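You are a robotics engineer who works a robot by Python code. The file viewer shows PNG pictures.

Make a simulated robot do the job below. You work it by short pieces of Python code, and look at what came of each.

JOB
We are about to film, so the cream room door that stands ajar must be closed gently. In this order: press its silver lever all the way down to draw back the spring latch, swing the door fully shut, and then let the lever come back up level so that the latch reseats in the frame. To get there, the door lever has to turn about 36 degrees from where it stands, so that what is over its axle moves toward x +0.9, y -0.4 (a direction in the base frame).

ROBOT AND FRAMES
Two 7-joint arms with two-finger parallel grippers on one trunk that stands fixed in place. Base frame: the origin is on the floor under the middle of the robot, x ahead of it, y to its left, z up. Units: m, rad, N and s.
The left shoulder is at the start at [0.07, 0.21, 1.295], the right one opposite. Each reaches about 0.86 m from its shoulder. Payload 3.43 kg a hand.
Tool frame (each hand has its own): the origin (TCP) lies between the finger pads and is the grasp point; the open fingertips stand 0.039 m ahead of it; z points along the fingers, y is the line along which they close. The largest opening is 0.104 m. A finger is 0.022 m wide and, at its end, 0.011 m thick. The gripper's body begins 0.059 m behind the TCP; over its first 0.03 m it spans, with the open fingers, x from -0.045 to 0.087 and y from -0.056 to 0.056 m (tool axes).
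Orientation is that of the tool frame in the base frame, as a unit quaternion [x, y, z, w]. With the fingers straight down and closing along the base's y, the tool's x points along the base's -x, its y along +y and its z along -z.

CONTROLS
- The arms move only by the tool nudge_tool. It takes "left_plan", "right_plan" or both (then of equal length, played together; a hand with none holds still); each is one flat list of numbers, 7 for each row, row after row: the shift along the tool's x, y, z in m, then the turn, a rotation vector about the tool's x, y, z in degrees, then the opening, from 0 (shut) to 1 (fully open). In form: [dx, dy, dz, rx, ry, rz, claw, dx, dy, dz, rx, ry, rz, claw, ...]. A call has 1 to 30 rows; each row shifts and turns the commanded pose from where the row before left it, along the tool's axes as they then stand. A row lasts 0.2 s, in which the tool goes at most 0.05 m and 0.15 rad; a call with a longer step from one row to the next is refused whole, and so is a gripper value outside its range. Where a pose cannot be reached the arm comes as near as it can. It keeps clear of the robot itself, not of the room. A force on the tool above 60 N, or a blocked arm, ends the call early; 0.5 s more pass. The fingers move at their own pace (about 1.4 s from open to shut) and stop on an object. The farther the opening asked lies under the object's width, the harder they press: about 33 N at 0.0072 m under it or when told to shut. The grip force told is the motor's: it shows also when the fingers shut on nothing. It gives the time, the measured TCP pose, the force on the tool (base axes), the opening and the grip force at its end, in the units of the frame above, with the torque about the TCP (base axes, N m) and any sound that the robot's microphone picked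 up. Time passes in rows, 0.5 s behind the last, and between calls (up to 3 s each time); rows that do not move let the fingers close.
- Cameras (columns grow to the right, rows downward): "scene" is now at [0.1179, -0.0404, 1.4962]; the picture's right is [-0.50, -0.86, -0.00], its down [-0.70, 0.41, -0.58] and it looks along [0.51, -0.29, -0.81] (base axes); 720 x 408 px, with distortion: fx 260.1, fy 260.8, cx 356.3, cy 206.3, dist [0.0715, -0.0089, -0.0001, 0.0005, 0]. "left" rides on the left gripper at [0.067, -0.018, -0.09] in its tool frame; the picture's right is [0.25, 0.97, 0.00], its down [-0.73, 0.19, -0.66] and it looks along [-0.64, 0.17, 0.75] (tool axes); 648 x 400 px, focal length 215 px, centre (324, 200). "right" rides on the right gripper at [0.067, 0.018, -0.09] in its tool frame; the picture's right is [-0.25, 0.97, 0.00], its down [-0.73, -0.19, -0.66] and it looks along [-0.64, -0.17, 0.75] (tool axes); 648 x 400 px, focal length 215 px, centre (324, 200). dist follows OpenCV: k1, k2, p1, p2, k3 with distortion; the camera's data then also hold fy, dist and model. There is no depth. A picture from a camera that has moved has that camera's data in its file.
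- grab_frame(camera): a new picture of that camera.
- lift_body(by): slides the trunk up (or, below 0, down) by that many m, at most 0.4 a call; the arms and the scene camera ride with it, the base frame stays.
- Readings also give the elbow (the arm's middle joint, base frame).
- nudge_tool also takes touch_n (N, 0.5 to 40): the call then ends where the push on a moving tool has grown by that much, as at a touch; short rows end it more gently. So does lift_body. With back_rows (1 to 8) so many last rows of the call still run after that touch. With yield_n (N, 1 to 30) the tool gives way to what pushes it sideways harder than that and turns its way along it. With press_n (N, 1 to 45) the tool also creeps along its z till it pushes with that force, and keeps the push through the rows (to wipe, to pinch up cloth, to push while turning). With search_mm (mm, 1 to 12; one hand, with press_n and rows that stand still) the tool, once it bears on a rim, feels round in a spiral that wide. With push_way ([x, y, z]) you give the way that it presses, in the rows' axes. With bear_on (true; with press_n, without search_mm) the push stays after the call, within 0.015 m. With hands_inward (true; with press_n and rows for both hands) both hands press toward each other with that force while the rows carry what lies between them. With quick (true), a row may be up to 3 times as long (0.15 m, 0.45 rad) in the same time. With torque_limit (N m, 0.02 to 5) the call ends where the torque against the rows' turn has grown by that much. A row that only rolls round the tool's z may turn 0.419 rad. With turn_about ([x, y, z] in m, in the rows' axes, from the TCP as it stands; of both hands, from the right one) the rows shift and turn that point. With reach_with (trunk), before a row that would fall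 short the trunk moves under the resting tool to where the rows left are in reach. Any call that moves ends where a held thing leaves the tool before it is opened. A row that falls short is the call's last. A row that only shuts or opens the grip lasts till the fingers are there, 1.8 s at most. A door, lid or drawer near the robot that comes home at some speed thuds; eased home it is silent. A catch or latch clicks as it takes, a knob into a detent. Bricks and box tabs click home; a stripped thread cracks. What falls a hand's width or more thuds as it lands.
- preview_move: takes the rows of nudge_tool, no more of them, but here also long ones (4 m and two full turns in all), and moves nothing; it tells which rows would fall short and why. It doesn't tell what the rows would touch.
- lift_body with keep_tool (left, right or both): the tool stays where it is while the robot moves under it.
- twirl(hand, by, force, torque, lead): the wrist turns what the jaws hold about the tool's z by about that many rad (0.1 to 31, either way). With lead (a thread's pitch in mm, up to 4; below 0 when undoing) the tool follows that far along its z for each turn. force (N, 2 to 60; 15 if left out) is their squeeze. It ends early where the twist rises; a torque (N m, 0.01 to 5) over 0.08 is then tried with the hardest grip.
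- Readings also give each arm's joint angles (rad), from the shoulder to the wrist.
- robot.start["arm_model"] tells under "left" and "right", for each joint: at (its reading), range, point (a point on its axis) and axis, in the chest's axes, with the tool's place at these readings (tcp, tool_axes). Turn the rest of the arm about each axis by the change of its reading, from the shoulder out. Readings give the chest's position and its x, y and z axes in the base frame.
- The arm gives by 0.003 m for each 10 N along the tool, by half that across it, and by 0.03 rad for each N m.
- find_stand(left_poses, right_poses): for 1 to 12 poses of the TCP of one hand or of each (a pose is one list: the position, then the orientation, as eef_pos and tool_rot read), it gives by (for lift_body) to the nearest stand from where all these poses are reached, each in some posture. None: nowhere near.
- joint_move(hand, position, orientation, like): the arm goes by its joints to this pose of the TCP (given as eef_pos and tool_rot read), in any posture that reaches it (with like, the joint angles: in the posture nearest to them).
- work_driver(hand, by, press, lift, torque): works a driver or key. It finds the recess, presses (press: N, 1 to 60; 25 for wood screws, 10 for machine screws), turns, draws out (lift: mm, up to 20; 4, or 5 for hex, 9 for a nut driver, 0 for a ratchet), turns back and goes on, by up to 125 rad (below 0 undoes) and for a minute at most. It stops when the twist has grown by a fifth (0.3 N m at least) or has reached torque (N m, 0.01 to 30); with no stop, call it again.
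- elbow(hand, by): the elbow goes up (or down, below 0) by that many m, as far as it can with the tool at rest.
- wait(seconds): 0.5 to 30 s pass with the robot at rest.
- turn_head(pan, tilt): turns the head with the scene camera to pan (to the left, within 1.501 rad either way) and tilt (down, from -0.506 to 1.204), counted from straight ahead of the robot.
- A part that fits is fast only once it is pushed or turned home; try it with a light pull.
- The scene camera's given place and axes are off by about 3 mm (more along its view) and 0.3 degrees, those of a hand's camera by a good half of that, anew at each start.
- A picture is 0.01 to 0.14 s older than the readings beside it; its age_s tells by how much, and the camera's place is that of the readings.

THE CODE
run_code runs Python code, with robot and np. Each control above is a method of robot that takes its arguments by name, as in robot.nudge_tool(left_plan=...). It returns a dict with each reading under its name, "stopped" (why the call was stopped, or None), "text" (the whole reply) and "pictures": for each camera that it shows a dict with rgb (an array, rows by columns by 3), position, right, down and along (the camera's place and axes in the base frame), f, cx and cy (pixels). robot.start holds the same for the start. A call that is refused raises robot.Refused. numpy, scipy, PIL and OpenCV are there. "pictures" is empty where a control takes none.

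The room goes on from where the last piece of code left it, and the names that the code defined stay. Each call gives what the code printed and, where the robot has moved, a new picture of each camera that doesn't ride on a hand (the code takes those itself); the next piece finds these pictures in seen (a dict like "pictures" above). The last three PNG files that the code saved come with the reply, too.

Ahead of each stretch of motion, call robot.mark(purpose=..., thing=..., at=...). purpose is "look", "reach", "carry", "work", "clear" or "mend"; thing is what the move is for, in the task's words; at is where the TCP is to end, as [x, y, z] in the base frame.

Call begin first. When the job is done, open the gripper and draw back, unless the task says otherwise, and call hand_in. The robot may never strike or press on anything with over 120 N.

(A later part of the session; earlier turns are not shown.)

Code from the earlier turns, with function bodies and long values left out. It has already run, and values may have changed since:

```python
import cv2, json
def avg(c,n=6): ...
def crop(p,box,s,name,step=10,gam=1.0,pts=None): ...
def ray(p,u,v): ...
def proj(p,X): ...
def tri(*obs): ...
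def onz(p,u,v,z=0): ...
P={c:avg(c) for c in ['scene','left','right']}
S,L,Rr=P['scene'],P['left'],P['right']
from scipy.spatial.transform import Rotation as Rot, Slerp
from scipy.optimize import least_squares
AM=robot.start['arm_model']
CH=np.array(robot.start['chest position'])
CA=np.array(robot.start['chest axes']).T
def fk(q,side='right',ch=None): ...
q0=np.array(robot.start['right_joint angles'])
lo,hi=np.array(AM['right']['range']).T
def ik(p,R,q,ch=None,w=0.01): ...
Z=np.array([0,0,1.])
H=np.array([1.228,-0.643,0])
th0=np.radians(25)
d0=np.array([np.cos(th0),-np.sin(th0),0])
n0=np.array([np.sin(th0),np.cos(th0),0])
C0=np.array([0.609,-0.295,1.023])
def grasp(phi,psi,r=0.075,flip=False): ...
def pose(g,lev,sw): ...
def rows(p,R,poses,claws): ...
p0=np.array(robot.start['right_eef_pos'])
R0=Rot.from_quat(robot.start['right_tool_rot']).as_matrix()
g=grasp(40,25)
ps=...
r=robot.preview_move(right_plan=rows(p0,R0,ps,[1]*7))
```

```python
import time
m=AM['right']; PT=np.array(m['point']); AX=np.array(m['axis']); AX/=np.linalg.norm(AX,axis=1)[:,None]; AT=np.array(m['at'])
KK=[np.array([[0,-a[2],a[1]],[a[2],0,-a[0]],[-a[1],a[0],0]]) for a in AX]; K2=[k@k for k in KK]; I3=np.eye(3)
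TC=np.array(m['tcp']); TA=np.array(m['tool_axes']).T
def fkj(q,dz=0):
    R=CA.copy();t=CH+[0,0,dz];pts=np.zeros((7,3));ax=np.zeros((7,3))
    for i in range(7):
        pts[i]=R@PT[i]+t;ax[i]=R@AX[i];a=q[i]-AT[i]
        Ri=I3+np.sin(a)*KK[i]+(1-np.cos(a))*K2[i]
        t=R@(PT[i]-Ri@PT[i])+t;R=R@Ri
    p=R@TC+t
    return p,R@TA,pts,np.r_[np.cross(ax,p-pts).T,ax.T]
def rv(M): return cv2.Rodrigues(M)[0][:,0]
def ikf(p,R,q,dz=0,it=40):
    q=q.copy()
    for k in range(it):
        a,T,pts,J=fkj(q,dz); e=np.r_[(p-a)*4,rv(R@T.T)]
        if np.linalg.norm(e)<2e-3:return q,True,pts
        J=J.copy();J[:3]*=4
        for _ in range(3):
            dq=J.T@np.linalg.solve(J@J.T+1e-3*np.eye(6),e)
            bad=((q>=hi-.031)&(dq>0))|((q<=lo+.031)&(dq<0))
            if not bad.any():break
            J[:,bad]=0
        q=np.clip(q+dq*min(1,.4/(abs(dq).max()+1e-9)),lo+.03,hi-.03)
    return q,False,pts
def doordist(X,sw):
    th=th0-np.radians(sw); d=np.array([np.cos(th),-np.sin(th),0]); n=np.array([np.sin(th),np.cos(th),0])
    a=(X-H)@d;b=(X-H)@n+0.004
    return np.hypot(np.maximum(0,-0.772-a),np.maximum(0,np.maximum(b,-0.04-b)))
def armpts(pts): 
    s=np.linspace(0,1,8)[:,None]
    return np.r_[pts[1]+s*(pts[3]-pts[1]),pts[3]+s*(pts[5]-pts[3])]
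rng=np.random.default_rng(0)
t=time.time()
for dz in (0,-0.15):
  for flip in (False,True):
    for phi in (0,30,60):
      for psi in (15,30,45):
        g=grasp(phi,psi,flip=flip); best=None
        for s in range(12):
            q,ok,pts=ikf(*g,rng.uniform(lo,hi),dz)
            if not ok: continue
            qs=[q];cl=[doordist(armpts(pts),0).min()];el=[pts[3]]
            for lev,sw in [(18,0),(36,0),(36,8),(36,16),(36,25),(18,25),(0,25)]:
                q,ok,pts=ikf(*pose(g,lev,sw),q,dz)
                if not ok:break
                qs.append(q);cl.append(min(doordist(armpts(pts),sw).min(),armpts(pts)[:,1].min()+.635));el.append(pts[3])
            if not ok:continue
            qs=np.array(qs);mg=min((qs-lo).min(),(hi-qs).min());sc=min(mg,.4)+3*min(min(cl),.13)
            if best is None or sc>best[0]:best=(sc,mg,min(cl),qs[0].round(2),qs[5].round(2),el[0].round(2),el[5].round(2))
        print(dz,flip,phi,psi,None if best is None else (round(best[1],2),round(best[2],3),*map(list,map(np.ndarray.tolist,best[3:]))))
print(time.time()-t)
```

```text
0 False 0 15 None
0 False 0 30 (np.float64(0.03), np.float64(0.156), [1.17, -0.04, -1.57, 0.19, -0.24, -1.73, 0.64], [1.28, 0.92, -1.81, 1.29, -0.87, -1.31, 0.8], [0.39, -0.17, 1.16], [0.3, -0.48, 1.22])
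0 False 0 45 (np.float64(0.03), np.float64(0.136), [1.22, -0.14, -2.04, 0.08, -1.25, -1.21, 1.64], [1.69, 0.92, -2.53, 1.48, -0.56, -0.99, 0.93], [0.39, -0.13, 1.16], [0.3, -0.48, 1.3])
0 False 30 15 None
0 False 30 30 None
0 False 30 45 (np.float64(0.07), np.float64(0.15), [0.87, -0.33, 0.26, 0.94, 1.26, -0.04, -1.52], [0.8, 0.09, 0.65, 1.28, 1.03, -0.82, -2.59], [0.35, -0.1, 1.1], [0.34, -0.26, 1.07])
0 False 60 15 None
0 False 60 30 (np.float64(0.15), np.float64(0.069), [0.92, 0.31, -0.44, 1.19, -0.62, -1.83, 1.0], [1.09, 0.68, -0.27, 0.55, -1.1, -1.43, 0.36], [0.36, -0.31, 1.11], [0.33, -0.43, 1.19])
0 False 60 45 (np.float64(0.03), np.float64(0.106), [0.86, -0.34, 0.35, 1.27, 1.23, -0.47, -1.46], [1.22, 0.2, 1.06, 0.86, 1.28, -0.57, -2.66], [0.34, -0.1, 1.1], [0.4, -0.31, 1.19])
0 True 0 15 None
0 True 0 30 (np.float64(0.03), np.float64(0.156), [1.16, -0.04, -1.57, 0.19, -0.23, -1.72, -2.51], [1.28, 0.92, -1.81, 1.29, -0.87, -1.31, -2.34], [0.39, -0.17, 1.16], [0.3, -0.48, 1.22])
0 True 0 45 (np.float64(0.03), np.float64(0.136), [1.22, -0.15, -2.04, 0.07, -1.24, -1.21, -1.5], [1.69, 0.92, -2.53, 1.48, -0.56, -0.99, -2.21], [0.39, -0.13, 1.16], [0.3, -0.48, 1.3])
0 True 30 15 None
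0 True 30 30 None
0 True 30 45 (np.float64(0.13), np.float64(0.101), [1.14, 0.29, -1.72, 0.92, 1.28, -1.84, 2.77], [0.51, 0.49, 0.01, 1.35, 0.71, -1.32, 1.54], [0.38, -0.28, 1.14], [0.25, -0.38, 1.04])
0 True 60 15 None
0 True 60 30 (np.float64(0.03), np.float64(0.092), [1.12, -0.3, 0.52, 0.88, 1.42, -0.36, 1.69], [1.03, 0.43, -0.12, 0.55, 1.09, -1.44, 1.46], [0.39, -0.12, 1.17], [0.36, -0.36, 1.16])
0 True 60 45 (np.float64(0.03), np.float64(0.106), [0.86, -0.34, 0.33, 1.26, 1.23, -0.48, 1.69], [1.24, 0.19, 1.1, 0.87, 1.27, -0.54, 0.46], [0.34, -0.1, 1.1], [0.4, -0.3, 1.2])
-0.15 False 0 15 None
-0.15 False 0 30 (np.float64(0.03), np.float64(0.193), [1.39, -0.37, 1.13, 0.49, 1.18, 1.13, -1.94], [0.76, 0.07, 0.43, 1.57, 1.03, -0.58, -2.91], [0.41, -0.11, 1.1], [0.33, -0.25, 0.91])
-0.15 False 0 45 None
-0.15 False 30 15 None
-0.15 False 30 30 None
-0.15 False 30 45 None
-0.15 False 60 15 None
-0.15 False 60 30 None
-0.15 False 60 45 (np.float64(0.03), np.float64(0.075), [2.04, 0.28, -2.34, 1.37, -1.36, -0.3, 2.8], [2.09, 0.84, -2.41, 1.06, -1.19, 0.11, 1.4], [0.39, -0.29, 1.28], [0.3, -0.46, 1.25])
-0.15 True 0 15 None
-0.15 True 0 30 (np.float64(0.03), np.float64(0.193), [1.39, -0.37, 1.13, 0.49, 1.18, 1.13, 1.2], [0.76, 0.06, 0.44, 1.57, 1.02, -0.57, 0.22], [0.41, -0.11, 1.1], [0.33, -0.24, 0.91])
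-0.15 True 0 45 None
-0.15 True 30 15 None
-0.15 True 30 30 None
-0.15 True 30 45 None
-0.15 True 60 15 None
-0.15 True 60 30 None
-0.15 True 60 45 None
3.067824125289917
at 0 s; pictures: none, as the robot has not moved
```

```python
def ikopt(p,R,q,dz,sw,wq=0.02):
    # IK with soft joint-limit and clearance terms
    q_=q.copy()
    def f(x):
        a,T,pts,J=fkj(x,dz); ap=armpts(pts)
        return np.r_[(a-p)*100,rv(T@R.T)*20,np.maximum(0,.45-(x-lo)),np.maximum(0,.45-(hi-x)),6*max(0,.13-doordist(ap,sw).min()),6*max(0,.16-(ap[:,1].min()+.635)),wq*(x-q_)]
    s=least_squares(f,q,method='lm',xtol=1e-3,ftol=1e-3,max_nfev=200)
    return s.x,np.linalg.norm(s.fun[:6])<.1,fkj(s.x,dz)[2]
t=time.time();res=[]
for dz in (0,-0.1,-0.2):
  for flip in (True,):
    for phi in (0,20,40,60):
      for psi in (30,40,50):
        g=grasp(phi,psi,flip=flip); sols=[]
        for s in range(14):
            q,ok,pts=ikf(*g,rng.uniform(lo,hi),dz)
            if not ok: continue
            q,ok,pts=ikopt(*g,q,dz,0,0.005)
            if ok and all(abs(q-x).max()>.5 for x in sols): sols.append(q)
        for q in sols:
            qs=[];cl=[];el=[]
            for lev,sw in [(0,0),(18,0),(36,0),(36,8),(36,16),(36,25),(18,25),(0,25)]:
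                q,ok,pts=ikopt(*pose(g,lev,sw),q,dz,sw)
                if not ok:break
                qs.append(q);cl.append(min(doordist(armpts(pts),sw).min(),armpts(pts)[:,1].min()+.635));el.append(pts[3])
            if not ok:continue
            qs=np.array(qs);mg=min((qs-lo).min(),(hi-qs).min())
            if mg>0.08:
                res.append((dz,flip,phi,psi,qs))
                print(dz,flip,phi,psi,round(mg,2),round(min(cl),3),qs[0].round(2),qs[2].round(2),qs[5].round(2),el[0].round(2),el[5].round(2))
print(time.time()-t)
```

```text
0 True 0 30 0.09 0.182 [ 1.13 -0.27  1.54  0.32 -0.02  1.44  0.41] [ 1.22 -0.27  1.81  0.33  0.24  1.39  0.07] [ 0.53  0.08  0.42  1.31  0.81 -0.39  0.71] [ 0.39 -0.14  1.15] [ 0.27 -0.25  1.01]
0 True 0 40 0.09 0.183 [ 1.13 -0.3   1.06  0.35  0.99  1.08  1.33] [ 1.24 -0.29  1.32  0.36  1.07  0.92  0.81] [ 0.45  0.15  0.41  1.44  0.67 -0.64  0.8 ] [ 0.39 -0.13  1.16] [ 0.25 -0.28  0.99]
0 True 0 50 0.19 0.112 [ 1.12  0.19 -2.08  0.68  1.23 -1.82  2.61] [ 1.04  0.27 -1.52  0.89  1.08 -1.81  2.12] [ 0.26  0.86 -0.3   1.53  0.21 -1.03  2.15] [ 0.38 -0.25  1.13] [ 0.16 -0.48  1.07]
0 True 20 50 0.16 0.096 [ 1.11  0.35 -1.2   1.04 -1.04 -1.85 -1.73] [ 1.04  0.24 -0.67  0.84 -1.07 -1.81 -2.34] [ 1.09  1.14 -1.32  1.42 -0.77 -0.93 -2.55] [ 0.38 -0.3   1.15] [ 0.23 -0.52  1.22]
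0 True 20 50 0.18 0.087 [ 1.15  0.45 -1.57  1.22  0.07 -1.83 -2.57] [ 1.04  0.24 -0.67  0.84 -1.07 -1.81 -2.34] [ 1.09  1.14 -1.32  1.42 -0.77 -0.93 -2.55] [ 0.37 -0.34  1.16] [ 0.23 -0.52  1.22]
0 True 40 50 0.13 0.089 [ 1.1   0.38 -1.63  1.11  1.34 -1.75  2.83] [ 1.01  0.19 -0.96  0.8   1.14 -1.8   2.27] [ 0.48  0.53  0.22  1.39 -0.04 -1.42  2.2 ] [ 0.37 -0.31  1.14] [ 0.24 -0.4   1.04]
0 True 40 50 0.18 0.083 [ 1.03  0.43 -0.97  1.22 -1.03 -1.76 -1.64] [ 1.01  0.23 -0.39  0.86 -1.05 -1.81 -2.25] [ 0.77  0.96 -0.48  1.23 -1.11 -1.01 -2.6 ] [ 0.36 -0.34  1.14] [ 0.24 -0.49  1.16]
0 True 40 50 0.18 0.079 [ 1.05  0.53 -1.33  1.36  0.18 -1.74 -2.54] [ 1.01  0.23 -0.39  0.86 -1.05 -1.81 -2.25] [ 0.77  0.96 -0.48  1.23 -1.11 -1.01 -2.6 ] [ 0.35 -0.36  1.14] [ 0.24 -0.49  1.16]
0 True 60 30 0.15 0.069 [ 0.97  0.27 -0.35  1.07 -1.03 -1.84 -1.82] [ 1.26  0.13 -0.32  0.27 -0.34 -1.73 -2.71] [ 1.18  0.69 -0.46  0.45 -1.17 -1.29 -2.68] [ 0.37 -0.3   1.13] [ 0.34 -0.43  1.21]
0 True 60 50 0.11 0.074 [ 0.93  0.4  -1.15  1.29  1.35 -1.57  2.78] [ 0.99  0.19 -0.69  0.85  1.14 -1.8   2.38] [ 0.64  0.49  0.43  1.22 -0.38 -1.56  2.55] [ 0.35 -0.33  1.1 ] [ 0.27 -0.39  1.07]
0 True 60 50 0.21 0.067 [ 1.71  0.3  -2.3   1.32 -1.26 -0.64 -0.25] [ 1.63  0.21 -2.27  0.78 -1.25  0.09 -0.88] [ 1.68  0.98 -2.12  1.1  -0.94 -0.12 -1.76] [ 0.41 -0.29  1.32] [ 0.29 -0.49  1.3 ]
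0 True 60 50 0.08 0.11 [ 0.74 -0.19  0.02  1.31  1.29 -0.67  1.87] [ 1.49 -0.32  1.7   0.91  1.04  0.31  0.98] [ 1.64  0.2   2.03  1.15  0.78  0.   -0.23] [ 0.33 -0.15  1.06] [ 0.41 -0.31  1.31]
-0.1 True 60 50 0.15 0.069 [ 1.96  0.29 -2.38  1.44 -1.3  -0.46 -0.23] [ 1.86  0.22 -2.37  0.91 -1.31  0.25 -0.85] [ 1.94  0.99 -2.17  1.15 -1.14 -0.08 -1.78] [ 0.4  -0.29  1.31] [ 0.28 -0.49  1.26]
10.225303411483765
at 0 s; pictures: none, as the robot has not moved
```

```python
def ony(p,u,v,y):
    o,d=ray(p,u,v);return (o+d*(y-o[1])/d[1]).round(4)
for uv in [(600,138),(641,95),(707,123),(650,166)]: print(ony(S,*uv,-0.645))
robot.mark(purpose="look",thing="door, frame and the wall beside the right elbow",at=list(map(float,p0)))
r=robot.turn_head(pan=-0.95,tilt=0.33);print(r['text'])
S2=avg('scene');print({k:v for k,v in S2.items() if k!='rgb'})
crop(S2,(0,0,720,408),2,'a.png',step=40,gam=.8,pts=[proj(S2,x) for x in fk(q0)[2][2:]])
```

```text
[ 0.239  -0.645   1.1496]
[ 0.2406 -0.645   1.2343]
[ 0.1546 -0.645   1.2342]
[ 0.1543 -0.645   1.1484]
time_s: 1.4
left_eef_pos: [0.5103, -0.0689, 1.2619]
left_tool_rot: [0.0, 1.0, 0.001, 0.0]
left_force: [0.0, 0.0, 0.0]
left_ft_torque: [-0.01, 0.02, 0.02]
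left_gripper_width: 0.1042
left_grip_force: 0.0
left_joint angles: [2.272, -0.216, -1.958, 1.079, -1.464, 0.85, 2.772]
left_elbow: [0.3418, 0.1087, 1.5077]
right_eef_pos: [0.3353, -0.4853, 1.1948]
right_tool_rot: [0.0, 1.0, 0.001, 0.0]
right_force: [-0.7, 0.9, -0.3]
right_ft_torque: [0.0, 0.01, 0.01]
right_gripper_width: 0.1038
right_grip_force: 0.3
right_joint angles: [0.0, 2.361, -0.215, 2.035, -0.99, 0.604, 2.131]
right_elbow: [0.1004, -0.4651, 1.5432]
trunk travel left (down, up): [-0.79, 0.15]
chest position: [0.0035, -0.0044, 1.2954]
chest axes: [[1.0, 0.0, -0.0032], [0.0, 1.0, 0.0024], [0.0032, -0.0024, 1.0]]
head pan, tilt: [-0.948, 0.332]
{'position': array([ 0.1092, -0.0795,  1.5485]), 'right': array([-0.8125, -0.5829,  0.0011]), 'down': array([-0.1928,  0.2669, -0.9442]), 'along': array([ 0.5501, -0.7674, -0.3293]), 'f': 260.1, 'cx': 356.3, 'cy': 206.3, 'fy': 260.8, 'dist': array([ 0.0715, -0.0089, -0.0001,  0.0005,  0.    ]), 'model': 'radial', 'age_s': 0.028}
at 1 s; pictures: scene, a.png
```

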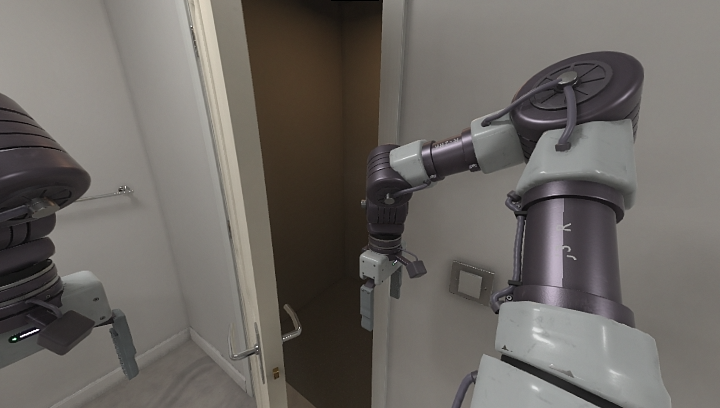

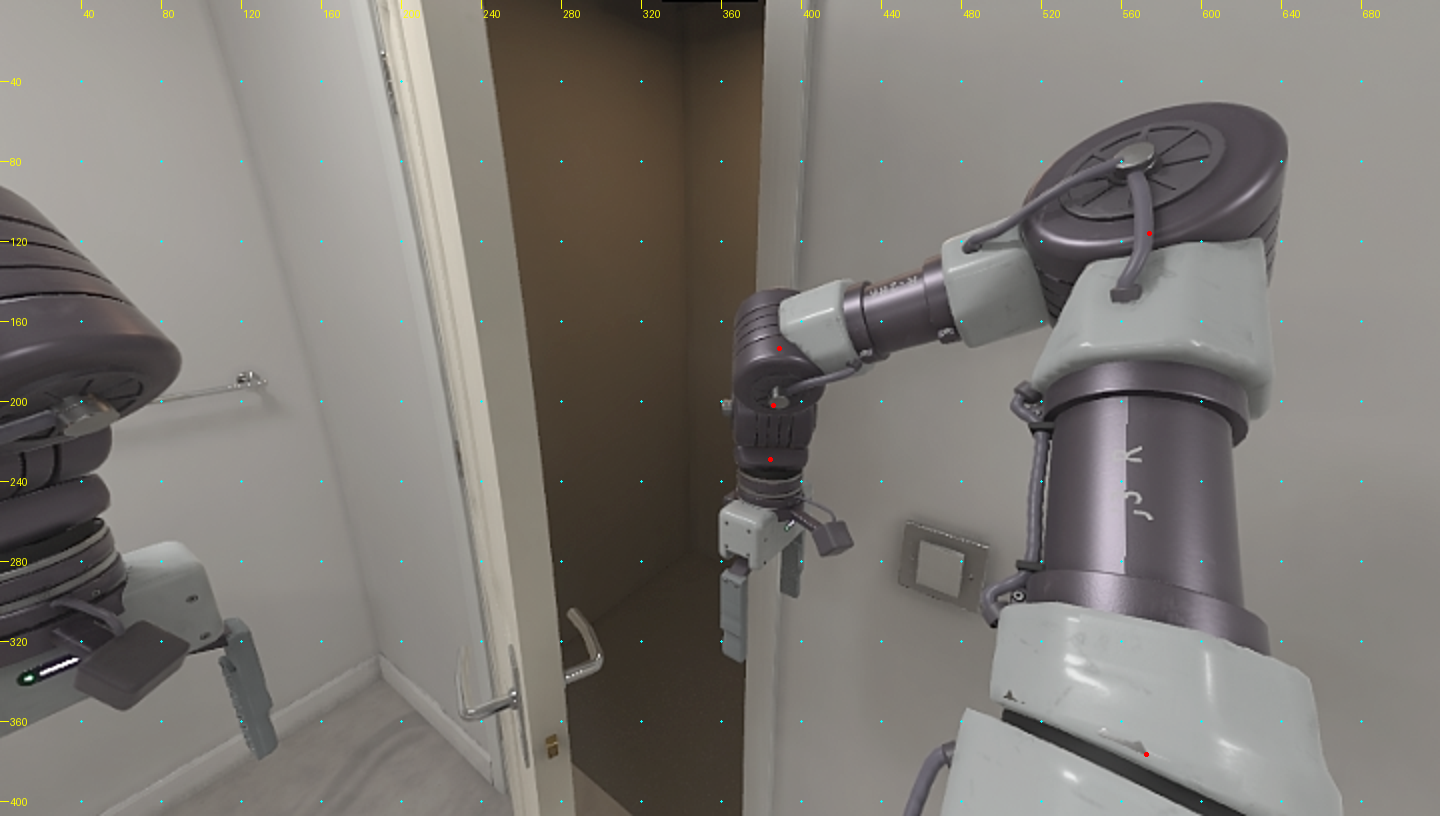

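```python
_,_,pts,J=fkj(q0); E=np.array(r['right_elbow']); a4=J[3:,3]
u1=np.cross(a4,J[3:,2]);u1/=np.linalg.norm(u1);u2=np.cross(a4,u1)
for h in (0.03,0.04,0.05,0.06):print(h,proj(S2,E+a4*h))
cp=[]
for Rr_,h in ((0.06,0.045),(0.06,-0.045)):
    cp+=[proj(S2,E+a4*h+Rr_*(u1*np.cos(t)+u2*np.sin(t))) for t in np.linspace(0,6.28,60)]
crop(S2,(480,30,680,200),6,'a.png',pts=cp)
crop(S2,(340,220,520,330),7,'b.png',gam=.8)
crop(S2,(215,290,315,400),10,'c.png',gam=.8)
```

```text
0.03 [570.98087885  94.65076456]
0.04 [570.49015308  86.64928951]
0.05 [569.99275869  78.2229299 ]
0.06 [569.48884294  69.33497109]
at 1 s; pictures: a.png, b.png, c.png
```

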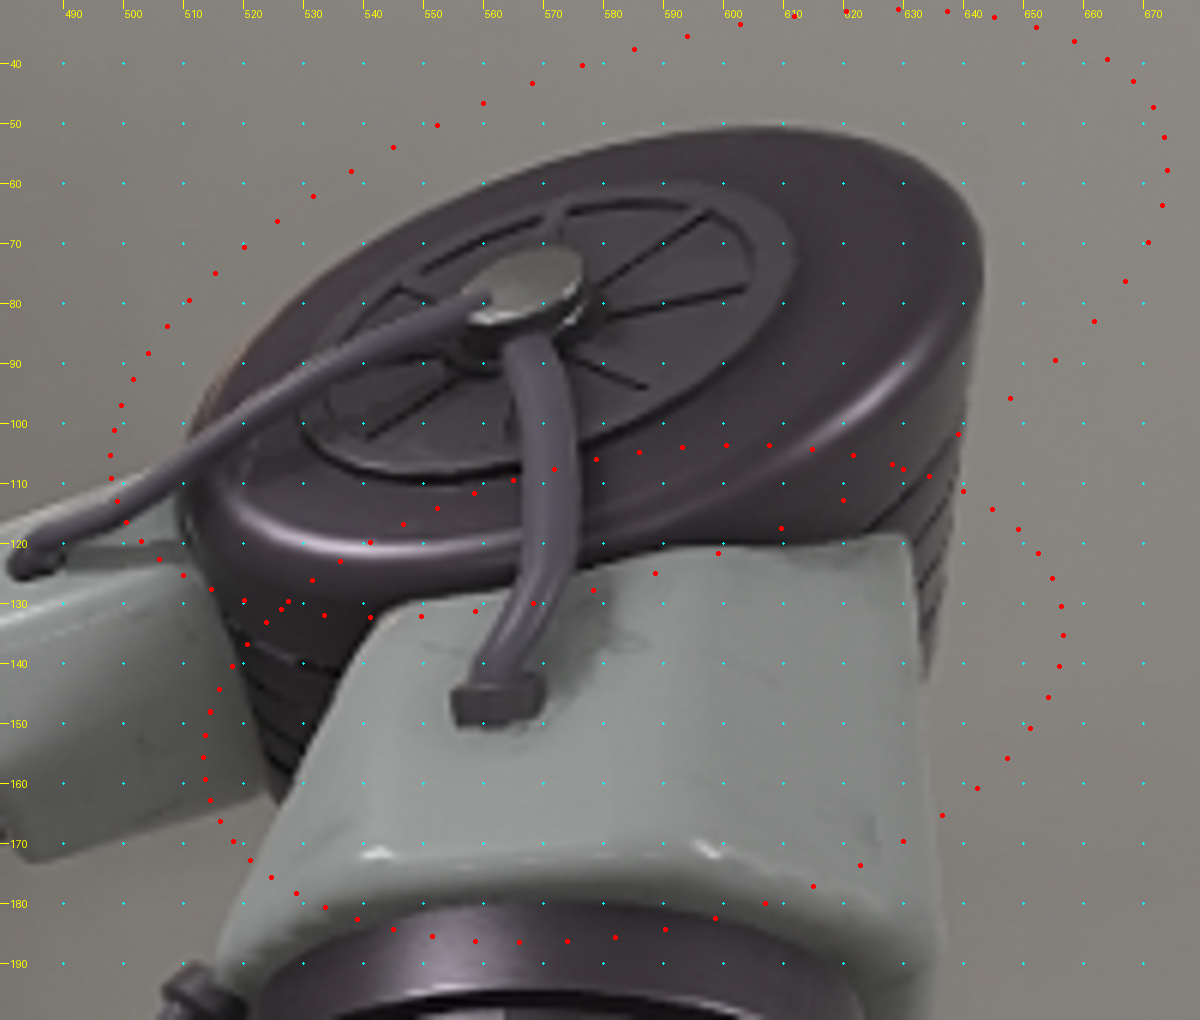

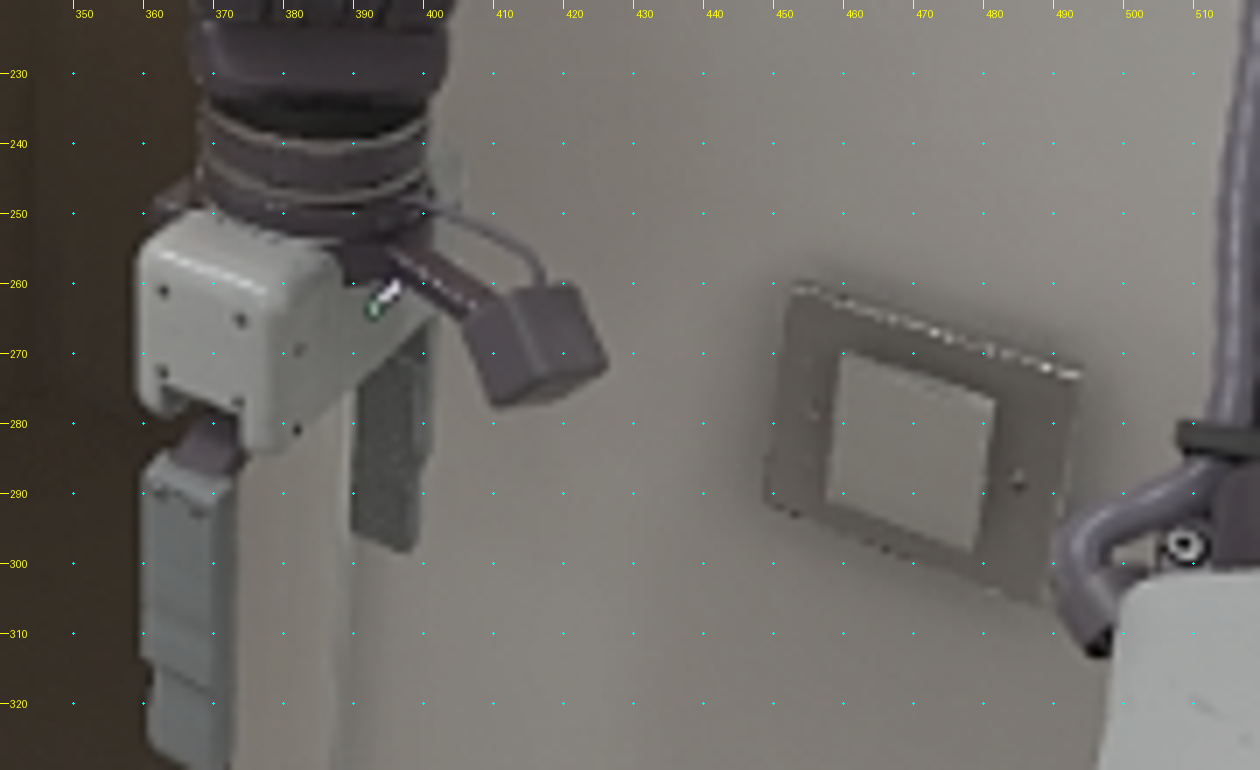

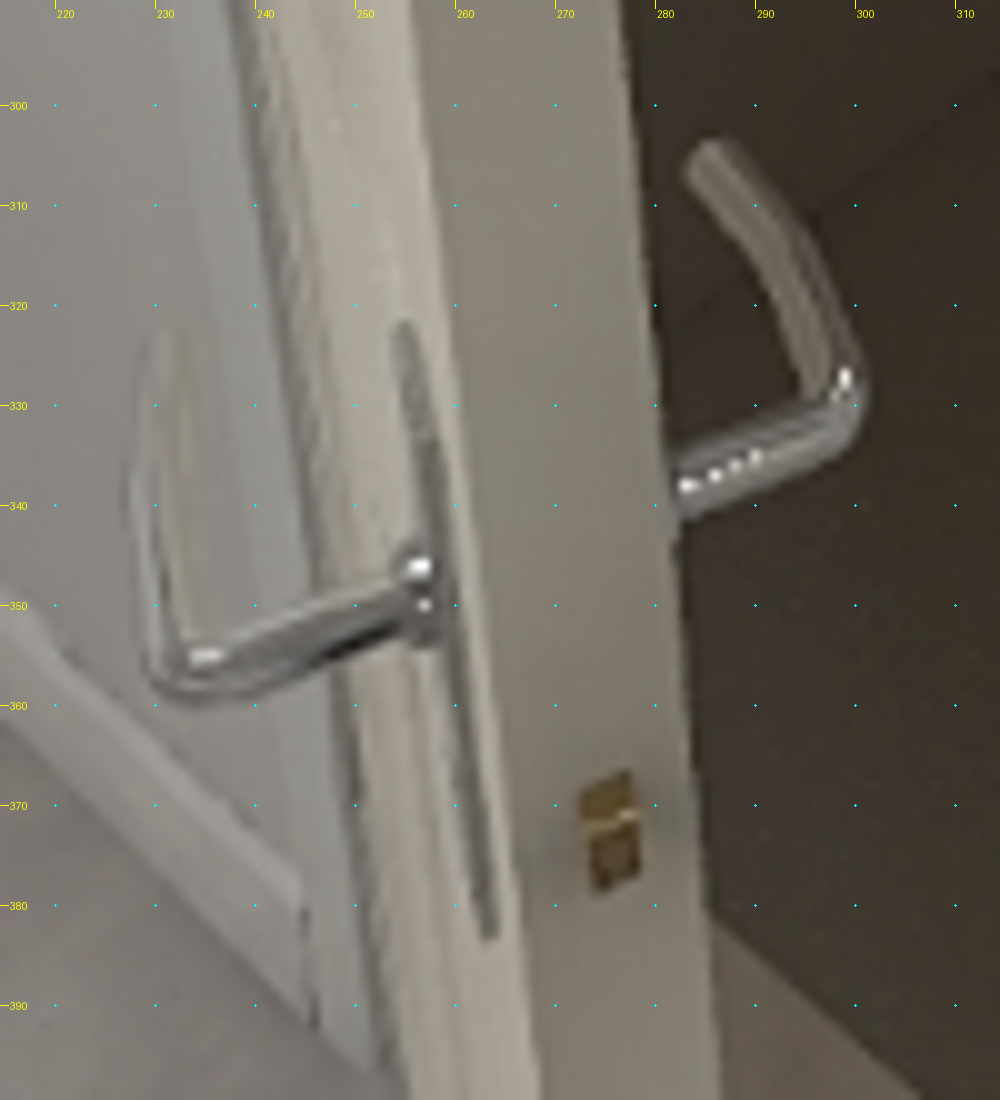

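```python
print('switch',tri((S,600,138),(S2,448.5,291.5)),tri((S,641,95),(S2,453,260.5)),tri((S,707,123),(S2,494,273)))
def loc(X): X=np.array(X)-C0; return np.round([X@d0,X@n0,X[2]],4)
def curve(pp,n=200):
    pp=np.array(pp,float);s=np.linspace(0,len(pp)-1,n);return np.c_[np.interp(s,range(len(pp)),pp[:,0]),np.interp(s,range(len(pp)),pp[:,1])]
cS=curve([(347.3,142),(346.3,135),(345.5,128),(345.6,123),(346.3,117)]);cS2=curve([(232.3,356),(231.2,348),(230.5,340),(230.7,332),(232,323)])
for uv in [(157,118),(153.2,130),(149.2,140),(145.2,150),(141,160)]:
    o=[]
    for cam,c in ((S,cS),(S2,cS2)):
        b=min((tri((L,*uv),(cam,*w)) for w in c),key=lambda x:x[1][0]);o+=[loc(b[0]),b[1][0]]
    print(uv,o)
# back lever
cS=curve([(402.5,139),(400.7,131),(398.8,124),(393.6,115.5)]);cS2=curve([(298,329),(294,317),(285.5,305.5)])
for uv in [(380.5,220),(375.5,230),(370.5,240),(365,251)]:
    o=[]
    for cam,c in ((S,cS),(S2,cS2)):
        b=min((tri((Rr,*uv),(cam,*w)) for w in c),key=lambda x:x[1][0]);o+=[loc(b[0]),b[1][0]]
    print('back',uv,o)
print('corner',loc(tri((S,347,143.5),(L,160,110),(S2,232,358))[0]),'back corner',loc(tri((S,403.5,141),(Rr,383,214),(S2,299,331.5))[0]))
print('latch',loc(tri((S,378,166.5),(L,120,24.5),(S2,276,375))[0]))
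print('hinge',loc(H),'foot',loc([0.5283,-0.3217,0]))
```

```text
switch (array([ 0.2314, -0.6073,  1.1712]), [0.0001, 0.0001]) (array([ 0.2324, -0.6114,  1.2486]), [0.0013, 0.0013]) (array([ 0.1525, -0.6115,  1.2487]), [0.0, 0.0])
(157, 118) [array([ 0.0211, -0.0026, -0.0034]), 0.0, array([0.0127, 0.0013, 0.0075]), 0.0001]
(153.2, 130) [array([ 0.0449, -0.0022, -0.0023]), 0.0001, array([0.0371, 0.0011, 0.0069]), 0.0001]
(149.2, 140) [array([ 0.065 , -0.0022,  0.0008]), 0.0, array([ 0.0603, -0.0003,  0.0059]), 0.0]
(145.2, 150) [array([ 0.0927, -0.0045, -0.0028]), 0.0001, array([ 0.0887, -0.0031,  0.0012]), 0.0001]
(141, 160) [array([ 0.1266, -0.0085, -0.01  ]), 0.0003, array([ 0.1225, -0.0071, -0.007 ]), 0.0009]
back (380.5, 220) [array([ 0.0131, -0.1539,  0.0016]), 0.0001, array([ 0.0162, -0.152 , -0.0015]), 0.0]
back (375.5, 230) [array([ 0.0387, -0.1543,  0.0027]), 0.0, array([ 0.0407, -0.1533,  0.0009]), 0.0]
back (370.5, 240) [array([ 0.0686, -0.1537,  0.0019]), 0.0001, array([ 0.0734, -0.1515, -0.002 ]), 0.0]
back (365, 251) [array([ 0.1137, -0.1494, -0.0055]), 0.0001, array([ 0.1172, -0.1478, -0.0083]), 0.0002]
corner [ 0.0018 -0.0001 -0.0024] back corner [-0.0019 -0.1538 -0.0024]
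latch [-0.059  -0.0801 -0.0372]
hinge [ 0.7081 -0.0538 -1.023 ] foot [-0.0619 -0.0583 -1.023 ]
at 1 s; pictures: none, as the robot has not moved
```

```python
C0=np.array([0.6087,-0.2957,1.0215])
def grasp2(phi,psi,r=0.068,off=0.01):
    p,R=grasp(phi,psi,r,True);return p-off*R[:,2],R
for dz in (0,-0.08):
  for phi in (-10,0,10,20):
    for psi in (45,50,55):
        g=grasp2(phi,psi);q=np.array([1.0,-0.2,0.5,0.7,1.1,0.5,1.5]);qs=[];cl=[];el=[]
        for lev,sw in [(0,0),(18,0),(36,0),(36,8),(36,16),(36,25),(18,25),(0,25)]:
            q,ok,pts=ikopt(*pose(g,lev,sw),q,dz,sw,0.05)
            qs.append(q);cl.append(min(doordist(armpts(pts),sw).min(),armpts(pts)[:,1].min()+.635));el.append(pts[3])
        qs=np.array(qs);mg=min((qs-lo).min(),(hi-qs).min())
        print(dz,phi,psi,ok,round(mg,2),round(min(cl),3),qs[0].round(2),qs[2].round(2),qs[5].round(2),el[0].round(2),el[2].round(2))
```

```text
0 -10 45 True -0.01 0.191 [ 0.98 -0.34  0.67  0.46  1.12  0.9   1.38] [ 0.93 -0.41  0.54  0.75  1.22  0.31  0.79] [ 0.28  0.24  0.36  1.57  0.45 -0.68  0.96] [ 0.37 -0.11  1.12] [ 0.35 -0.08  1.12]
0 -10 50 True 0.04 0.178 [ 0.79 -0.33  0.29  0.73  1.14  0.55  1.34] [ 0.82 -0.36  0.27  0.91  1.28  0.02  0.77] [ 0.28  0.22  0.48  1.6   0.26 -0.75  0.98] [ 0.33 -0.1   1.08] [ 0.33 -0.09  1.09]
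0 -10 55 True 0.09 0.163 [ 0.67 -0.26  0.04  0.9   1.16  0.31  1.33] [ 0.74 -0.31  0.11  1.05  1.29 -0.19  0.74] [ 0.3   0.2   0.6   1.62  0.05 -0.82  1.02] [ 0.3  -0.12  1.04] [ 0.32 -0.1   1.06]
0 0 45 True -0.02 0.193 [ 0.92 -0.38  0.53  0.64  1.15  0.64  1.43] [ 1.06 -0.42  0.78  0.71  1.21  0.39  0.83] [ 0.4   0.14  0.46  1.56  0.57 -0.77  0.81] [ 0.35 -0.09  1.11] [ 0.37 -0.08  1.15]
0 0 50 True 0.0 0.18 [ 0.77 -0.34  0.22  0.83  1.18  0.36  1.42] [ 0.92 -0.4   0.45  0.87  1.28  0.07  0.84] [ 0.39  0.15  0.54  1.59  0.41 -0.85  0.86] [ 0.33 -0.1   1.07] [ 0.35 -0.09  1.12]
0 0 55 True 0.05 0.165 [ 0.67 -0.27  0.01  0.98  1.18  0.17  1.41] [ 0.82 -0.35  0.24  1.01  1.31 -0.17  0.82] [ 0.42  0.12  0.66  1.61  0.21 -0.93  0.89] [ 0.3  -0.12  1.04] [ 0.33 -0.1   1.09]
0 10 45 True -0.01 0.191 [ 0.89 -0.39  0.42  0.78  1.19  0.4   1.48] [ 1.17 -0.41  1.01  0.67  1.2   0.46  0.88] [ 0.55  0.07  0.55  1.52  0.74 -0.81  0.64] [ 0.35 -0.09  1.11] [ 0.38 -0.09  1.18]
0 10 50 True -0.02 0.178 [ 0.76 -0.33  0.15  0.92  1.22  0.18  1.49] [ 1.03 -0.43  0.68  0.85  1.26  0.13  0.88] [ 0.53  0.08  0.61  1.56  0.61 -0.91  0.69] [ 0.32 -0.1   1.07] [ 0.37 -0.08  1.14]
0 10 55 True 0.02 0.163 [ 0.66 -0.26 -0.02  1.06  1.21  0.02  1.49] [ 0.9  -0.38  0.38  0.98  1.32 -0.16  0.89] [ 0.54  0.07  0.7   1.58  0.45 -0.99  0.72] [ 0.3  -0.12  1.04] [ 0.35 -0.09  1.11]
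0 20 45 True -0.02 0.184 [ 0.86 -0.38  0.31  0.89  1.24  0.17  1.54] [ 1.27 -0.39  1.22  0.66  1.18  0.51  0.92] [ 0.69  0.05  0.62  1.45  0.92 -0.82  0.51] [ 0.34 -0.09  1.1 ] [ 0.4  -0.1   1.21]
0 20 50 True -0.04 0.172 [ 0.75 -0.32  0.1   1.02  1.25 -0.    1.55] [ 1.14 -0.44  0.91  0.85  1.22  0.2   0.9 ] [ 0.68  0.05  0.68  1.49  0.83 -0.92  0.52] [ 0.32 -0.1   1.07] [ 0.38 -0.08  1.17]
0 20 55 True -0.0 0.158 [ 0.66 -0.25 -0.03  1.14  1.23 -0.12  1.56] [ 0.99 -0.41  0.56  0.97  1.31 -0.12  0.94] [ 0.67  0.06  0.74  1.53  0.72 -1.02  0.56] [ 0.3  -0.12  1.04] [ 0.36 -0.09  1.13]
-0.08 -10 45 True -0.05 0.191 [ 0.85 -0.38  0.27  0.91  1.18  0.5   1.14] [ 0.95 -0.46  0.43  1.02  1.28  0.2   0.55] [ 0.45  0.13  0.52  1.73  0.5  -0.85  0.6 ] [ 0.34 -0.09  1.02] [ 0.35 -0.07  1.05]
-0.08 -10 50 True -0.02 0.178 [ 0.74 -0.31  0.06  1.06  1.2   0.29  1.11] [ 0.88 -0.42  0.28  1.14  1.31 -0.    0.5 ] [ 0.49  0.1   0.64  1.75  0.33 -0.94  0.59] [ 0.32 -0.1   0.99] [ 0.34 -0.07  1.03]
-0.08 -10 55 True 0.01 0.163 [ 0.67 -0.25 -0.07  1.19  1.19  0.13  1.08] [ 0.82 -0.39  0.2   1.25  1.33 -0.16  0.45] [ 0.56  0.05  0.8   1.76  0.16 -1.04  0.55] [ 0.31 -0.12  0.96] [ 0.33 -0.08  1.01]
-0.08 0 45 True -0.09 0.193 [ 0.87 -0.39  0.27  0.97  1.22  0.38  1.21] [ 1.1  -0.5   0.7   0.96  1.26  0.31  0.6 ] [ 0.61  0.05  0.58  1.69  0.74 -0.87  0.37] [ 0.34 -0.08  1.03] [ 0.37 -0.06  1.09]
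-0.08 0 50 True -0.07 0.18 [ 0.77 -0.33  0.08  1.1   1.23  0.19  1.18] [ 1.   -0.47  0.48  1.09  1.31  0.07  0.57] [ 0.63  0.05  0.65  1.71  0.65 -0.98  0.37] [ 0.33 -0.1   1.  ] [ 0.36 -0.06  1.06]
-0.08 0 55 True -0.03 0.165 [ 0.69 -0.27 -0.05  1.23  1.21  0.04  1.16] [ 0.92 -0.43  0.35  1.2   1.34 -0.11  0.53] [ 0.65  0.05  0.73  1.73  0.54 -1.08  0.38] [ 0.31 -0.11  0.97] [ 0.35 -0.07  1.04]
-0.08 10 45 True -0.11 0.191 [ 0.89 -0.41  0.27  1.03  1.25  0.24  1.26] [ 1.25 -0.51  1.    0.93  1.21  0.43  0.64] [ 0.74  0.05  0.58  1.62  1.   -0.87  0.24] [ 0.34 -0.08  1.03] [ 0.38 -0.06  1.13]
-0.08 10 50 True -0.1 0.178 [ 0.79 -0.35  0.09  1.16  1.26  0.07  1.24] [ 1.13 -0.5   0.74  1.05  1.28  0.17  0.63] [ 0.75  0.05  0.65  1.64  0.95 -0.98  0.2 ] [ 0.33 -0.09  1.  ] [ 0.37 -0.06  1.1 ]
-0.08 10 55 True -0.07 0.163 [ 0.72 -0.29 -0.02  1.28  1.24 -0.05  1.23] [ 1.03 -0.47  0.53  1.17  1.33 -0.05  0.6 ] [ 0.78  0.05  0.72  1.66  0.9  -1.08  0.16] [ 0.32 -0.11  0.98] [ 0.36 -0.06  1.07]
-0.08 20 45 True -0.09 0.184 [ 0.91 -0.41  0.27  1.11  1.29  0.1   1.3 ] [ 1.39 -0.49  1.27  0.91  1.16  0.52  0.68] [ 0.97 -0.04  0.83  1.54  1.08 -0.72  0.01] [ 0.35 -0.08  1.04] [ 0.39 -0.07  1.17]
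-0.08 20 50 True -0.12 0.172 [ 0.82 -0.36  0.11  1.22  1.28 -0.04  1.29] [ 1.28 -0.52  1.02  1.04  1.22  0.27  0.66] [ 1.   -0.03  0.88  1.57  1.08 -0.82 -0.06] [ 0.33 -0.09  1.01] [ 0.38 -0.06  1.14]
-0.08 20 55 True -0.1 0.158 [ 0.74 -0.3   0.    1.33  1.26 -0.16  1.29] [ 1.16 -0.51  0.76  1.15  1.29  0.02  0.66] [ 1.06 -0.03  0.98  1.59  1.08 -0.89 -0.17] [ 0.32 -0.11  0.99] [ 0.37 -0.06  1.11]
at 1 s; pictures: none, as the robot has not moved
```

```python
for dz in (0,0.05,0.1):
  for phi in (-15,0):
    for psi,r_,off in ((55,.07,.009),(60,.07,.012),(65,.07,.015),(70,.07,.018)):
        g=grasp2(phi,psi,r_,off);q=np.array([0.7,-0.2,0.1,0.9,1.1,0.3,1.4]);qs=[];cl=[];el=[];oks=True
        for lev,sw in [(0,0),(18,0),(36,0),(36,8),(36,16),(36,25),(18,25),(0,25)]:
            q,ok,pts=ikopt(*pose(g,lev,sw),q,dz,sw,0.05);oks&=ok
            qs.append(q);cl.append(min(doordist(armpts(pts),sw).min(),armpts(pts)[:,1].min()+.635));el.append(pts[3])
        qs=np.array(qs);mg=min((qs-lo).min(),(hi-qs).min())
        print(dz,phi,psi,oks,round(mg,2),round(min(cl),3),qs[0].round(2),qs[2].round(2),qs[5].round(2),el[0].round(2),el[2].round(2))
def pl(g): return [float(x) for x in np.r_[g[0],Rot.from_matrix(g[1]).as_quat()]]
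g=grasp2(0,60,.07,.012)
print(robot.find_stand(right_poses=[pl(pose(g,a,b)) for a,b in [(0,0),(18,0),(38,0),(38,12),(38,25),(0,25)]])['text'])
```

```text
0 -15 55 True 0.11 0.161 [ 0.67 -0.26  0.05  0.85  1.14  0.38  1.29] [ 0.7  -0.29  0.05  1.06  1.27 -0.19  0.71] [ 0.24  0.28  0.53  1.6   0.02 -0.75  1.11] [ 0.31 -0.12  1.05] [ 0.31 -0.11  1.05]
0 -15 60 True 0.15 0.147 [ 0.58 -0.18 -0.12  1.01  1.14  0.19  1.27] [ 0.65 -0.25 -0.02  1.19  1.27 -0.34  0.67] [ 0.26  0.27  0.65  1.61 -0.21 -0.81  1.17] [ 0.28 -0.14  1.02] [ 0.3  -0.12  1.04]
0 -15 65 True 0.19 0.133 [ 0.51 -0.11 -0.23  1.15  1.11  0.05  1.25] [ 0.6  -0.21 -0.07  1.31  1.26 -0.48  0.63] [ 0.32  0.25  0.79  1.6  -0.45 -0.88  1.2 ] [ 0.27 -0.16  1.  ] [ 0.29 -0.13  1.03]
0 -15 70 True 0.22 0.117 [ 0.45 -0.04 -0.31  1.28  1.07 -0.06  1.24] [ 0.57 -0.18 -0.1   1.41  1.25 -0.6   0.6 ] [ 0.39  0.24  0.93  1.57 -0.69 -0.95  1.24] [ 0.25 -0.19  0.99] [ 0.28 -0.15  1.02]
0 0 55 True 0.06 0.165 [ 0.67 -0.26  0.01  0.96  1.18  0.17  1.42] [ 0.82 -0.34  0.23  0.99  1.31 -0.18  0.83] [ 0.42  0.13  0.66  1.6   0.21 -0.92  0.9 ] [ 0.31 -0.12  1.05] [ 0.34 -0.1   1.09]
0 0 60 True 0.1 0.151 [ 0.59 -0.19 -0.13  1.1   1.17  0.03  1.41] [ 0.75 -0.3   0.12  1.14  1.32 -0.35  0.79] [ 0.48  0.08  0.82  1.62  0.02 -1.    0.87] [ 0.29 -0.14  1.02] [ 0.32 -0.11  1.07]
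0 0 65 True 0.13 0.136 [ 0.52 -0.13 -0.22  1.22  1.13 -0.08  1.41] [ 0.69 -0.27  0.04  1.26  1.31 -0.48  0.76] [ 0.56  0.05  1.    1.62 -0.16 -1.09  0.83] [ 0.27 -0.16  1.  ] [ 0.31 -0.12  1.05]
0 0 70 True 0.17 0.12 [ 0.46 -0.06 -0.29  1.33  1.09 -0.17  1.42] [ 0.64 -0.23 -0.01  1.37  1.3  -0.61  0.74] [ 0.64  0.05  1.15  1.6  -0.35 -1.18  0.83] [ 0.25 -0.18  0.99] [ 0.3  -0.13  1.04]
0.05 -15 55 True 0.13 0.161 [ 0.79 -0.28  0.34  0.49  1.09  0.69  1.44] [ 0.69 -0.24 -0.01  0.85  1.25 -0.2   0.94] [ 0.16  0.38  0.35  1.47  0.1  -0.6   1.28] [ 0.34 -0.12  1.12] [ 0.31 -0.13  1.1 ]
0.05 -15 60 True 0.18 0.147 [ 0.63 -0.22  0.01  0.74  1.11  0.38  1.43] [ 0.62 -0.19 -0.12  1.02  1.24 -0.37  0.9 ] [ 0.14  0.4   0.43  1.5  -0.09 -0.64  1.37] [ 0.3  -0.13  1.08] [ 0.3  -0.14  1.08]
0.05 -15 65 True 0.24 0.133 [ 0.53 -0.14 -0.19  0.92  1.11  0.18  1.42] [ 0.56 -0.14 -0.18  1.16  1.22 -0.5   0.87] [ 0.15  0.41  0.52  1.5  -0.29 -0.67  1.43] [ 0.27 -0.16  1.06] [ 0.28 -0.15  1.06]
0.05 -15 70 True 0.28 0.117 [ 0.45 -0.06 -0.3   1.07  1.07  0.04  1.41] [ 0.52 -0.09 -0.22  1.28  1.19 -0.63  0.86] [ 0.18  0.42  0.62  1.48 -0.5  -0.69  1.49] [ 0.25 -0.18  1.04] [ 0.27 -0.17  1.05]
0.05 0 55 True 0.12 0.165 [ 0.72 -0.28  0.15  0.7   1.14  0.34  1.58] [ 0.8  -0.27  0.11  0.78  1.3  -0.25  1.09] [ 0.31  0.21  0.54  1.49  0.16 -0.79  1.14] [ 0.32 -0.12  1.11] [ 0.34 -0.12  1.13]
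0.05 0 60 True 0.17 0.151 [ 0.61 -0.2  -0.08  0.87  1.15  0.14  1.59] [ 0.7  -0.22 -0.03  0.97  1.3  -0.43  1.05] [ 0.31  0.21  0.65  1.51 -0.05 -0.84  1.21] [ 0.29 -0.14  1.08] [ 0.32 -0.13  1.1 ]
0.05 0 65 True 0.19 0.136 [ 0.52 -0.13 -0.22  1.02  1.12  0.01  1.58] [ 0.63 -0.18 -0.11  1.12  1.27 -0.56  1.02] [ 0.33  0.21  0.76  1.51 -0.28 -0.89  1.28] [ 0.27 -0.16  1.06] [ 0.3  -0.15  1.08]
0.05 0 70 True 0.22 0.12 [ 0.45 -0.06 -0.3   1.15  1.08 -0.08  1.59] [ 0.57 -0.13 -0.16  1.25  1.24 -0.68  1.02] [ 0.38  0.21  0.89  1.48 -0.5  -0.94  1.33] [ 0.25 -0.18  1.04] [ 0.29 -0.16  1.07]
0.1 -15 55 True 0.12 0.142 [ 0.82 -0.27  0.86  0.39  0.54  1.09  1.02] [ 0.81  0.16 -1.4   0.69  1.03 -1.38  2.07] [ 0.24  0.89 -0.64  1.29  0.42 -0.62  2.15] [ 0.34 -0.14  1.17] [ 0.33 -0.24  1.16]
0.1 -15 60 True 0.14 0.133 [ 0.75 -0.26  0.48  0.43  0.88  0.83  1.36] [ 0.81  0.26 -1.42  0.89  1.02 -1.41  2.07] [ 0.19  0.94 -0.57  1.33  0.29 -0.57  2.22] [ 0.33 -0.13  1.16] [ 0.33 -0.27  1.16]
0.1 -15 65 True 0.21 0.133 [ 0.63 -0.19  0.01  0.55  1.07  0.45  1.58] [ 0.56 -0.06 -0.36  0.96  1.18 -0.57  1.18] [ 0.07  0.59  0.19  1.36 -0.09 -0.49  1.69] [ 0.3  -0.14  1.13] [ 0.28 -0.18  1.11]
0.1 -15 70 True 0.3 0.117 [ 0.51 -0.1  -0.25  0.77  1.07  0.19  1.6 ] [ 0.5  -0.01 -0.36  1.12  1.12 -0.66  1.15] [ 0.08  0.6   0.28  1.35 -0.27 -0.47  1.72] [ 0.27 -0.17  1.1 ] [ 0.26 -0.2   1.1 ]
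0.1 0 55 True 0.11 0.143 [ 0.84 -0.29  0.63  0.41  0.92  0.79  1.52] [ 0.82  0.13 -1.19  0.67  1.03 -1.37  2.14] [ 0.25  0.88 -0.52  1.34  0.22 -0.78  2.38] [ 0.34 -0.13  1.18] [ 0.34 -0.23  1.16]
0.1 0 60 True 0.16 0.13 [ 0.71 -0.24  0.14  0.51  1.09  0.41  1.74] [ 0.79  0.23 -1.22  0.88  1.02 -1.41  2.15] [ 0.2   0.91 -0.43  1.37  0.09 -0.7   2.44] [ 0.32 -0.13  1.15] [ 0.33 -0.26  1.16]
0.1 0 65 True 0.23 0.136 [ 0.58 -0.16 -0.15  0.72  1.11  0.16  1.78] [ 0.62 -0.01 -0.48  0.92  1.24 -0.8   1.46] [ 0.14  0.49  0.33  1.38 -0.18 -0.67  1.78] [ 0.29 -0.15  1.12] [ 0.3  -0.19  1.12]
0.1 0 70 True 0.3 0.12 [ 0.49 -0.07 -0.3   0.89  1.08  0.02  1.78] [ 0.55 -0.01 -0.37  1.1   1.17 -0.77  1.37] [ 0.16  0.48  0.46  1.36 -0.38 -0.65  1.79] [ 0.26 -0.18  1.1 ] [ 0.28 -0.2   1.11]
by: -0.1
at 1 s; pictures: scene
```

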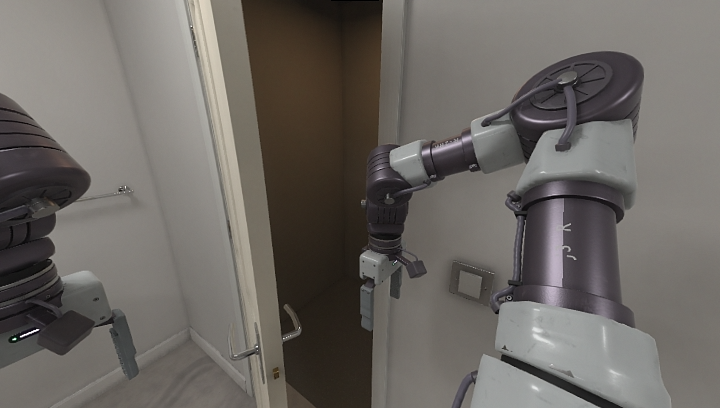

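```python
t=time.time()
for phi in (-15,0,15,30):
    for psi,r_,off in ((40,.07,.005),(50,.07,.008),(60,.07,.012),(70,.07,.018)):
        g=grasp2(phi,psi,r_,off)
        ps=[pl(pose(g,a,b)) for a,b in [(0,0),(18,0),(38,0),(38,12),(38,25),(0,25)]]
        print(phi,psi,[robot.find_stand(right_poses=[p])['text'] for p in ps],robot.find_stand(right_poses=ps)['text'],round(time.time()-t))
        if time.time()-t>100:break
    if time.time()-t>100:break
```

```text
-15 40 ['by: -0.2', 'by: -0.2', 'by: 0.0', 'by: 0.0', 'by: 0.0', 'by: -0.1'] by: None 1
-15 50 ['by: -0.2', 'by: -0.2', 'by: 0.0', 'by: 0.0', 'by: 0.0', 'by: -0.1'] by: 0.0 2
-15 60 ['by: -0.1', 'by: -0.1', 'by: -0.1', 'by: 0.0', 'by: 0.0', 'by: 0.0'] by: -0.1 4
-15 70 ['by: -0.1', 'by: 0.0', 'by: 0.0', 'by: 0.0', 'by: 0.0', 'by: 0.0'] by: -0.1 5
0 40 ['by: -0.2', 'by: -0.1', 'by: -0.1', 'by: 0.0', 'by: 0.0', 'by: 0.0'] by: -0.1 6
0 50 ['by: -0.2', 'by: -0.2', 'by: 0.0', 'by: 0.0', 'by: 0.0', 'by: 0.0'] by: 0.0 7
0 60 ['by: -0.1', 'by: -0.1', 'by: -0.1', 'by: 0.0', 'by: 0.0', 'by: 0.0'] by: -0.1 8
0 70 ['by: 0.0', 'by: 0.0', 'by: 0.0', 'by: 0.0', 'by: 0.0', 'by: 0.0'] by: 0.0 9
15 40 ['by: -0.2', 'by: 0.0', 'by: -0.1', 'by: -0.1', 'by: 0.0', 'by: 0.0'] by: 0.0 10
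15 50 ['by: -0.2', 'by: -0.1', 'by: 0.0', 'by: 0.0', 'by: 0.0', 'by: 0.0'] by: 0.0 11
15 60 ['by: -0.1', 'by: -0.1', 'by: -0.1', 'by: 0.0', 'by: 0.0', 'by: 0.0'] by: -0.1 13
15 70 ['by: 0.0', 'by: 0.0', 'by: 0.0', 'by: 0.0', 'by: 0.0', 'by: 0.0'] by: 0.0 14
30 40 ['by: -0.1', 'by: 0.0', 'by: -0.1', 'by: -0.1', 'by: -0.1', 'by: 0.0'] by: 0.0 15
30 50 ['by: -0.1', 'by: -0.1', 'by: 0.0', 'by: 0.0', 'by: 0.0', 'by: 0.0'] by: 0.0 16
30 60 ['by: 0.0', 'by: 0.0', 'by: -0.1', 'by: 0.0', 'by: 0.0', 'by: 0.0'] by: -0.1 17
30 70 ['by: 0.0', 'by: 0.0', 'by: 0.0', 'by: 0.0', 'by: 0.0', 'by: 0.0'] by: 0.0 18
at 1 s; pictures: scene
```

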